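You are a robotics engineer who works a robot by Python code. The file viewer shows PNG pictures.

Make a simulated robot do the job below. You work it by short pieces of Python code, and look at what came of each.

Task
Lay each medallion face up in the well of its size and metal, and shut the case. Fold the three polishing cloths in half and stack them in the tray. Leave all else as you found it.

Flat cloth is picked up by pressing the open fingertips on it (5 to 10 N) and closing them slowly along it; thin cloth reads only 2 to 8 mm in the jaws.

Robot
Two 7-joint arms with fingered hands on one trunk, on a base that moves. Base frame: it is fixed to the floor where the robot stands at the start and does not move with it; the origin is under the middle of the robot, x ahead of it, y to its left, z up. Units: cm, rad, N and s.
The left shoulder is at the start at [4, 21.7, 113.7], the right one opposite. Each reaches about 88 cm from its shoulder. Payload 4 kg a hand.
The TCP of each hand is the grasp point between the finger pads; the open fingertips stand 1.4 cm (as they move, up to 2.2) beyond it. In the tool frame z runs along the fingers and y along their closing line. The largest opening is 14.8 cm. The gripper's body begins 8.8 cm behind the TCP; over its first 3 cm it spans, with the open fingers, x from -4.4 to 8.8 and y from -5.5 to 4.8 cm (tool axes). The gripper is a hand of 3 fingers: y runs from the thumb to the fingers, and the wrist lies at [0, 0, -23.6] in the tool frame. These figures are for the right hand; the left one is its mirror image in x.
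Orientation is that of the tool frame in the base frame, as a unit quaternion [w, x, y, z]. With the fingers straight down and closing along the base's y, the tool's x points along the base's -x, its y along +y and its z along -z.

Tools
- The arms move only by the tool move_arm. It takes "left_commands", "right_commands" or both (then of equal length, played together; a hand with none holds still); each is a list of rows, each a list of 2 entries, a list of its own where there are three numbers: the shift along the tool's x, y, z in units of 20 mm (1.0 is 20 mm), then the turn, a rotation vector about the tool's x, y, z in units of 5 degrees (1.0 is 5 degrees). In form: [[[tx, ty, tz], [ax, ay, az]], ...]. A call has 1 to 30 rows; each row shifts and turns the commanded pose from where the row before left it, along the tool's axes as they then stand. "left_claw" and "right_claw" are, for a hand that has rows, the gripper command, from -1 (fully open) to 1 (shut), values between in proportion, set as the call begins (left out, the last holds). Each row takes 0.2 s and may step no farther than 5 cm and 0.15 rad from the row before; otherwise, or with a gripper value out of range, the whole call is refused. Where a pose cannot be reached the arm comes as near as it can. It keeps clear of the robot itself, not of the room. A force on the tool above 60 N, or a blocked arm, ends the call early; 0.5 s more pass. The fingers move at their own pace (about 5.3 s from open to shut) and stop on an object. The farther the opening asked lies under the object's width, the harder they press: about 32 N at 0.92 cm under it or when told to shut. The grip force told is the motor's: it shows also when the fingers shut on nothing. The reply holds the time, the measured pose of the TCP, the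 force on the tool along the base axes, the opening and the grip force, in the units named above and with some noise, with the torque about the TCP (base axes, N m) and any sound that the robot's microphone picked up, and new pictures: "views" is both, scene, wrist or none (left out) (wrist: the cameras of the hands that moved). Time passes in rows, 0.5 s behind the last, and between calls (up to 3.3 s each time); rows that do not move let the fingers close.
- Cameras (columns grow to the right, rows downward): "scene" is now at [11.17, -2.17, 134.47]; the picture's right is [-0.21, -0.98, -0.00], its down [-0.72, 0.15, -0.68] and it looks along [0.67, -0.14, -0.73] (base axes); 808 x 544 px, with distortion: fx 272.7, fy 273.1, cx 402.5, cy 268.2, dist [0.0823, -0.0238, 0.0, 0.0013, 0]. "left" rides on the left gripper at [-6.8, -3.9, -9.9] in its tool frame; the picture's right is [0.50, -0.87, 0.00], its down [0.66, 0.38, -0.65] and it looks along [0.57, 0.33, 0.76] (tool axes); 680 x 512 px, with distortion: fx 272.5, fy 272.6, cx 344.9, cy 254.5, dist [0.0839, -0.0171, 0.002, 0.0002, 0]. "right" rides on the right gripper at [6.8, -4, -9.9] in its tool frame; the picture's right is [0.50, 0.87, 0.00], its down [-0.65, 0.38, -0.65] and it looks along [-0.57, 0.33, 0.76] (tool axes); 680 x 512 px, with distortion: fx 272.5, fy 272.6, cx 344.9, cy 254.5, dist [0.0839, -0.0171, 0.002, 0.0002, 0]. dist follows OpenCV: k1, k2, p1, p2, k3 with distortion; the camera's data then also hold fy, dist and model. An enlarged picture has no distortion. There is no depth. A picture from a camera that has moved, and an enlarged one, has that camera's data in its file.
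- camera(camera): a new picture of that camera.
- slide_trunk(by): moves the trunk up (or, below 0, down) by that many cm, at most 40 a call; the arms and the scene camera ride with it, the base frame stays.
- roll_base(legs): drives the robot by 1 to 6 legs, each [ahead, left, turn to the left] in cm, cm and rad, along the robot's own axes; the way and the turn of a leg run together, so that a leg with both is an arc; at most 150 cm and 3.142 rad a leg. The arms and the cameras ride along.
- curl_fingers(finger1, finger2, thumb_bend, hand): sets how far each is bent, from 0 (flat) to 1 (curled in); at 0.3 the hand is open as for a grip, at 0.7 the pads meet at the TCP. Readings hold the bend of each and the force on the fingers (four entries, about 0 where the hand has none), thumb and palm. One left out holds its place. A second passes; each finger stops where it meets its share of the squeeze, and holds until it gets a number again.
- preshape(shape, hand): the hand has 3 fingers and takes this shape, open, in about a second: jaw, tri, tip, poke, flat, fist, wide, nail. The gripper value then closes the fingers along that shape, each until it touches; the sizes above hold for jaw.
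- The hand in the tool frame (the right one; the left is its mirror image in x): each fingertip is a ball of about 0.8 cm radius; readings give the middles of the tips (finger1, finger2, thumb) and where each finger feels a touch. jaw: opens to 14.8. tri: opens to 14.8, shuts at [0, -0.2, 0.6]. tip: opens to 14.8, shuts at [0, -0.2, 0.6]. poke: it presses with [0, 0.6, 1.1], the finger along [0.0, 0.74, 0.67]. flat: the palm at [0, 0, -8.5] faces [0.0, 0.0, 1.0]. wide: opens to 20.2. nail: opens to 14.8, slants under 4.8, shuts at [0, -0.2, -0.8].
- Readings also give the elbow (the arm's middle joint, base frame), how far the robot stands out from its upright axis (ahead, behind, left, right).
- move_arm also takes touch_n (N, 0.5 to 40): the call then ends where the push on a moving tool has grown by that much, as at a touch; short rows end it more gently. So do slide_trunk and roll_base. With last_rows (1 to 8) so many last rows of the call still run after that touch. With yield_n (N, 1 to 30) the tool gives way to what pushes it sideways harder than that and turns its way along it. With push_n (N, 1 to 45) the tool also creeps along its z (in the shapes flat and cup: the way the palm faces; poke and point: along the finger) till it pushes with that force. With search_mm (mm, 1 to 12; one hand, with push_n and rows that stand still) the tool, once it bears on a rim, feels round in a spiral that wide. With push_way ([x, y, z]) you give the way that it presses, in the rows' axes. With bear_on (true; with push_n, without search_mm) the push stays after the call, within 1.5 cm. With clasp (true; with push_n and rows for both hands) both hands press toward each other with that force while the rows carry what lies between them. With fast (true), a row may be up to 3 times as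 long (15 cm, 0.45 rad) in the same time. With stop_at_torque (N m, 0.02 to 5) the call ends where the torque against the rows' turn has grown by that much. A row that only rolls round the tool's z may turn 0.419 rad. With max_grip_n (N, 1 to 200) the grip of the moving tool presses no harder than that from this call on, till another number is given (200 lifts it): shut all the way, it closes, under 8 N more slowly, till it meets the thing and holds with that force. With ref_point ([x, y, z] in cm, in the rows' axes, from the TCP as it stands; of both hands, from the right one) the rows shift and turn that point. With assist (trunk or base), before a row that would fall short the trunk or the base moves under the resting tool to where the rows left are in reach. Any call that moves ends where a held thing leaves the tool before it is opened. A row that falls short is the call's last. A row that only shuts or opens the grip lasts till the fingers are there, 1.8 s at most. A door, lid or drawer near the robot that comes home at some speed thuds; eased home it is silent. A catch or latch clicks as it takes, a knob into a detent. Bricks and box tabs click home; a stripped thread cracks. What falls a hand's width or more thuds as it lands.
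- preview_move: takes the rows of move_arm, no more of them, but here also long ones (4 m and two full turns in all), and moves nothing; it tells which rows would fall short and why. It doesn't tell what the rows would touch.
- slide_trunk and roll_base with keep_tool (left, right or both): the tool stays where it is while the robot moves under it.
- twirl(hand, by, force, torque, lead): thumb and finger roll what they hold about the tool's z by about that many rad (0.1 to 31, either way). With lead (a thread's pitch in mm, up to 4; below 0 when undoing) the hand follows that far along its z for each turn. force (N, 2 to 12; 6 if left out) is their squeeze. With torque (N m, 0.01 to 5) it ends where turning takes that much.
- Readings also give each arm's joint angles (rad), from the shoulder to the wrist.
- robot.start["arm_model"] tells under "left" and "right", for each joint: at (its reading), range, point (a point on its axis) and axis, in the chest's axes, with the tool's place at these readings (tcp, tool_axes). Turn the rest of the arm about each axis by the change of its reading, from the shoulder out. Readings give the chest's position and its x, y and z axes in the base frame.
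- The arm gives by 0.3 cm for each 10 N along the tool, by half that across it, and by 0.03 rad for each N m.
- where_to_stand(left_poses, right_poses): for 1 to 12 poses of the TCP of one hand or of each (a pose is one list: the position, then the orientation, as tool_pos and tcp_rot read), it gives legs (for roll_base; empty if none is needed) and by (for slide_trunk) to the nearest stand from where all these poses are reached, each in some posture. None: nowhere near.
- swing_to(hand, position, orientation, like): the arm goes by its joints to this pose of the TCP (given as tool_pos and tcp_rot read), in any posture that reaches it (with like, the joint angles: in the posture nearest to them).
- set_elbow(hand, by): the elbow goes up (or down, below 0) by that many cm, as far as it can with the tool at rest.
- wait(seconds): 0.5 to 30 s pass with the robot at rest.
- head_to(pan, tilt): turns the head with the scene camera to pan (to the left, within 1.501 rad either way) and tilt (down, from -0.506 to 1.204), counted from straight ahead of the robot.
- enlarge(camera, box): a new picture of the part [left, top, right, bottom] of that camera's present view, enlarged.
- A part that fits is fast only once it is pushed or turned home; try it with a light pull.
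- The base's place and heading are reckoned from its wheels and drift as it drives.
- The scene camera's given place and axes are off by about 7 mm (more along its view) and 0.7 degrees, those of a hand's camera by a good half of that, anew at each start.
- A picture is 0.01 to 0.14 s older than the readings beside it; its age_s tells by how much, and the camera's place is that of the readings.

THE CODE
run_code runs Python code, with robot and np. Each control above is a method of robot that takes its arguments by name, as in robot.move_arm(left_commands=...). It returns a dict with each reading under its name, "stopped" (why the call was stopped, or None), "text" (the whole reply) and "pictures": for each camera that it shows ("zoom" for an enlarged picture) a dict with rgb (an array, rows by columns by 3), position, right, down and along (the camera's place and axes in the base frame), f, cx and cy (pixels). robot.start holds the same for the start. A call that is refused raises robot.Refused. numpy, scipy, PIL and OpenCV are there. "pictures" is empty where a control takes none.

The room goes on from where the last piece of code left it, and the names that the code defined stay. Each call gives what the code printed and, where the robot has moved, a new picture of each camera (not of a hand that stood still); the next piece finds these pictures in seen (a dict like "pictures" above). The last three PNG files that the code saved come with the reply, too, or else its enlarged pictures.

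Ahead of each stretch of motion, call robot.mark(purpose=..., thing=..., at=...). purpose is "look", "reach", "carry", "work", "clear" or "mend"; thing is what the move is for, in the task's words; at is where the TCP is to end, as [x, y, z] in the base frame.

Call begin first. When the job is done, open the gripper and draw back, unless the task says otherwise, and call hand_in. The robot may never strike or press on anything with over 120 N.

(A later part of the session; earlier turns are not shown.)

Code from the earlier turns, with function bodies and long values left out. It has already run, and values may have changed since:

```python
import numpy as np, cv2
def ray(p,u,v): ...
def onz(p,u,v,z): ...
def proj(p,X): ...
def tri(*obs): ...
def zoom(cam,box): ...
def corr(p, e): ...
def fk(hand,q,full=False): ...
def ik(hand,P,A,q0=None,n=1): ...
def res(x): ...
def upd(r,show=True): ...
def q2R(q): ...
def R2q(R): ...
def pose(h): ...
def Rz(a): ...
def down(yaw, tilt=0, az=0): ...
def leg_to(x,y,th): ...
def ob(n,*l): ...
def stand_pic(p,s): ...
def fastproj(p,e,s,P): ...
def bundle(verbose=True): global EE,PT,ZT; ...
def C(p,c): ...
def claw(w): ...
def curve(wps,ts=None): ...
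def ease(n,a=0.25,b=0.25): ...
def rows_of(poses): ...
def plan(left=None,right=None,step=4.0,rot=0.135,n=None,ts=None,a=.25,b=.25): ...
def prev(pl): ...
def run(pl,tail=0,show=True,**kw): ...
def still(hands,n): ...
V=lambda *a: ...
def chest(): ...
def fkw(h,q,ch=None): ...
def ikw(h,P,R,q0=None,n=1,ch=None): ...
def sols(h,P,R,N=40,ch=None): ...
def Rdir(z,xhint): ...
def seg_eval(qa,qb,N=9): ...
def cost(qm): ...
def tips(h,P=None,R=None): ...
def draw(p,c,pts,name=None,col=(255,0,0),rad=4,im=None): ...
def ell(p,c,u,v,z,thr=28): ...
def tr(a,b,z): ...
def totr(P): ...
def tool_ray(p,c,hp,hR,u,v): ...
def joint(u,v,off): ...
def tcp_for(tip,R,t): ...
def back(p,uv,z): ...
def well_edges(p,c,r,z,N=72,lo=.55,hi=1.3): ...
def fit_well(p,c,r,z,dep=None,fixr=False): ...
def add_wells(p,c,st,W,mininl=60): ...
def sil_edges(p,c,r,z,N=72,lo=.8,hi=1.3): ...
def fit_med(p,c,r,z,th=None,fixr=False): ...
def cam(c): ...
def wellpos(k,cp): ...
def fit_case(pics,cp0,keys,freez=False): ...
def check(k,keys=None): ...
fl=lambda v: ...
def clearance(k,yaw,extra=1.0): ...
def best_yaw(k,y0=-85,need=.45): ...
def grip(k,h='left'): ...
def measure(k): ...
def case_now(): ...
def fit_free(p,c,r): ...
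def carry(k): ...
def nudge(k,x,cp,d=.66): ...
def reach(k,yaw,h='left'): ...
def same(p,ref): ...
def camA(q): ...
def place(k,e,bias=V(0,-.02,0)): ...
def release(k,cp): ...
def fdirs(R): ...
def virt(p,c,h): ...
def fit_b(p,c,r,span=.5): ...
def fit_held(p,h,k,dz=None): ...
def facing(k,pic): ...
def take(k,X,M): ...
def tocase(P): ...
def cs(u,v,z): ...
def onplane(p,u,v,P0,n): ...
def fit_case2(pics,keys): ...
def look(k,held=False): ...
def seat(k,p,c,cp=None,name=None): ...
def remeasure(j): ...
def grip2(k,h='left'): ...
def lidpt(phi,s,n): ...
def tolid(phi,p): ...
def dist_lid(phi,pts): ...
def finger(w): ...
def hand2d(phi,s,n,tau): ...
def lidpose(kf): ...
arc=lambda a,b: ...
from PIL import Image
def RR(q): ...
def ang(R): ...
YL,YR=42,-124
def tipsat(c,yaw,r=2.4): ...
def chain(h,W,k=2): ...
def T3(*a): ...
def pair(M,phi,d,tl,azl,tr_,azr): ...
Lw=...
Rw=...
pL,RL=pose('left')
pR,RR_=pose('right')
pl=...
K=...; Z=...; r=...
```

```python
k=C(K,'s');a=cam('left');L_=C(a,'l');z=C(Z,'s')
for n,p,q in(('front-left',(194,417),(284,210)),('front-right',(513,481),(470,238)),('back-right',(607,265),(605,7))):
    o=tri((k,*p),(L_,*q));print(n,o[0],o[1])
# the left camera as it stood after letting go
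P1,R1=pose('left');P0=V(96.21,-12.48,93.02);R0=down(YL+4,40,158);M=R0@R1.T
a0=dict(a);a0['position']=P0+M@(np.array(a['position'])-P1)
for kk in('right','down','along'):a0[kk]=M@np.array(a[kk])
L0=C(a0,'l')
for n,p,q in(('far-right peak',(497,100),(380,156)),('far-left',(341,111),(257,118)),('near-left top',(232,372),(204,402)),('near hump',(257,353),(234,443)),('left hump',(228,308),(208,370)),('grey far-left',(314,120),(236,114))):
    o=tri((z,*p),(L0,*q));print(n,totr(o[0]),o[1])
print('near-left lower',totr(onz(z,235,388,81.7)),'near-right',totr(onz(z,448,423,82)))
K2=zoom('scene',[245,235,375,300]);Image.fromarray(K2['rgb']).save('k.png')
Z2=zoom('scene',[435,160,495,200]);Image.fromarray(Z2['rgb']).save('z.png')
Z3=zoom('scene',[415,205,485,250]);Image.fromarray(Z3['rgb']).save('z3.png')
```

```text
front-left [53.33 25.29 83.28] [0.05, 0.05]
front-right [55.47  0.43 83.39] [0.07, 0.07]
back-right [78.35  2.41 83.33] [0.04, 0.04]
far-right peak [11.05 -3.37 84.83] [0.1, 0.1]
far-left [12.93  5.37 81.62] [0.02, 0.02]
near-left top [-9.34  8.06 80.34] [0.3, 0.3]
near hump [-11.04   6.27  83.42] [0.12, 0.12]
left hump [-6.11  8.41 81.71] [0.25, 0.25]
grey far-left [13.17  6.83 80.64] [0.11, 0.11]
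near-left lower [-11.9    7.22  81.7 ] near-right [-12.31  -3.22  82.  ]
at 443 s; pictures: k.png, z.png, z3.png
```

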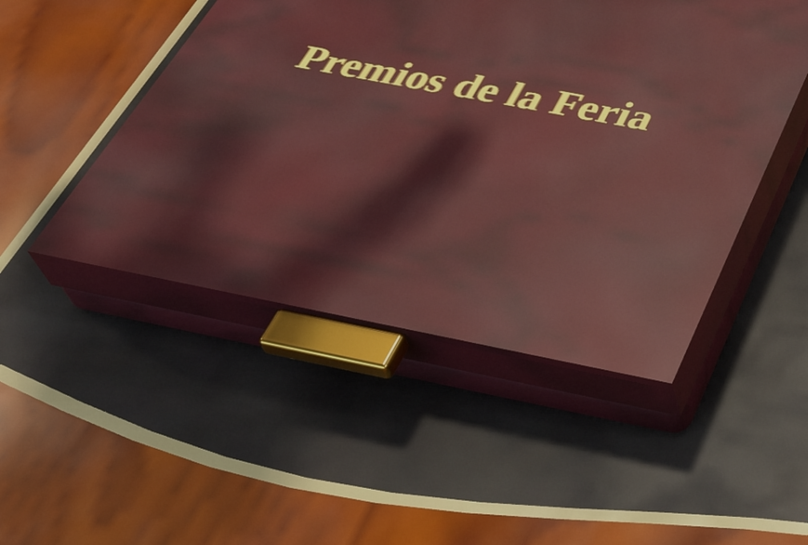

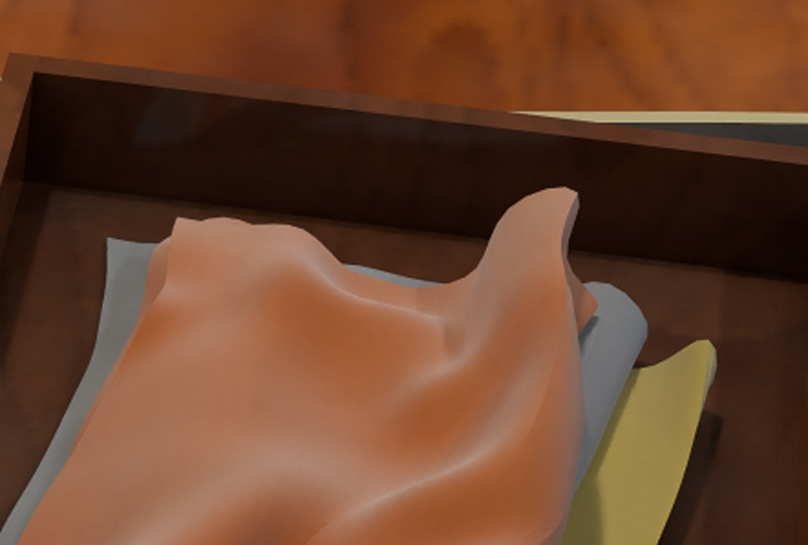

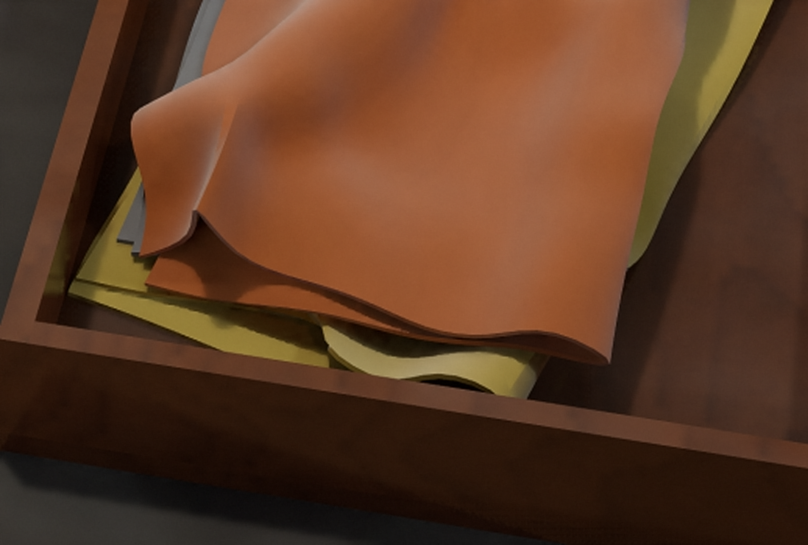

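Request:
hand_in()

```text
Handed in.
```

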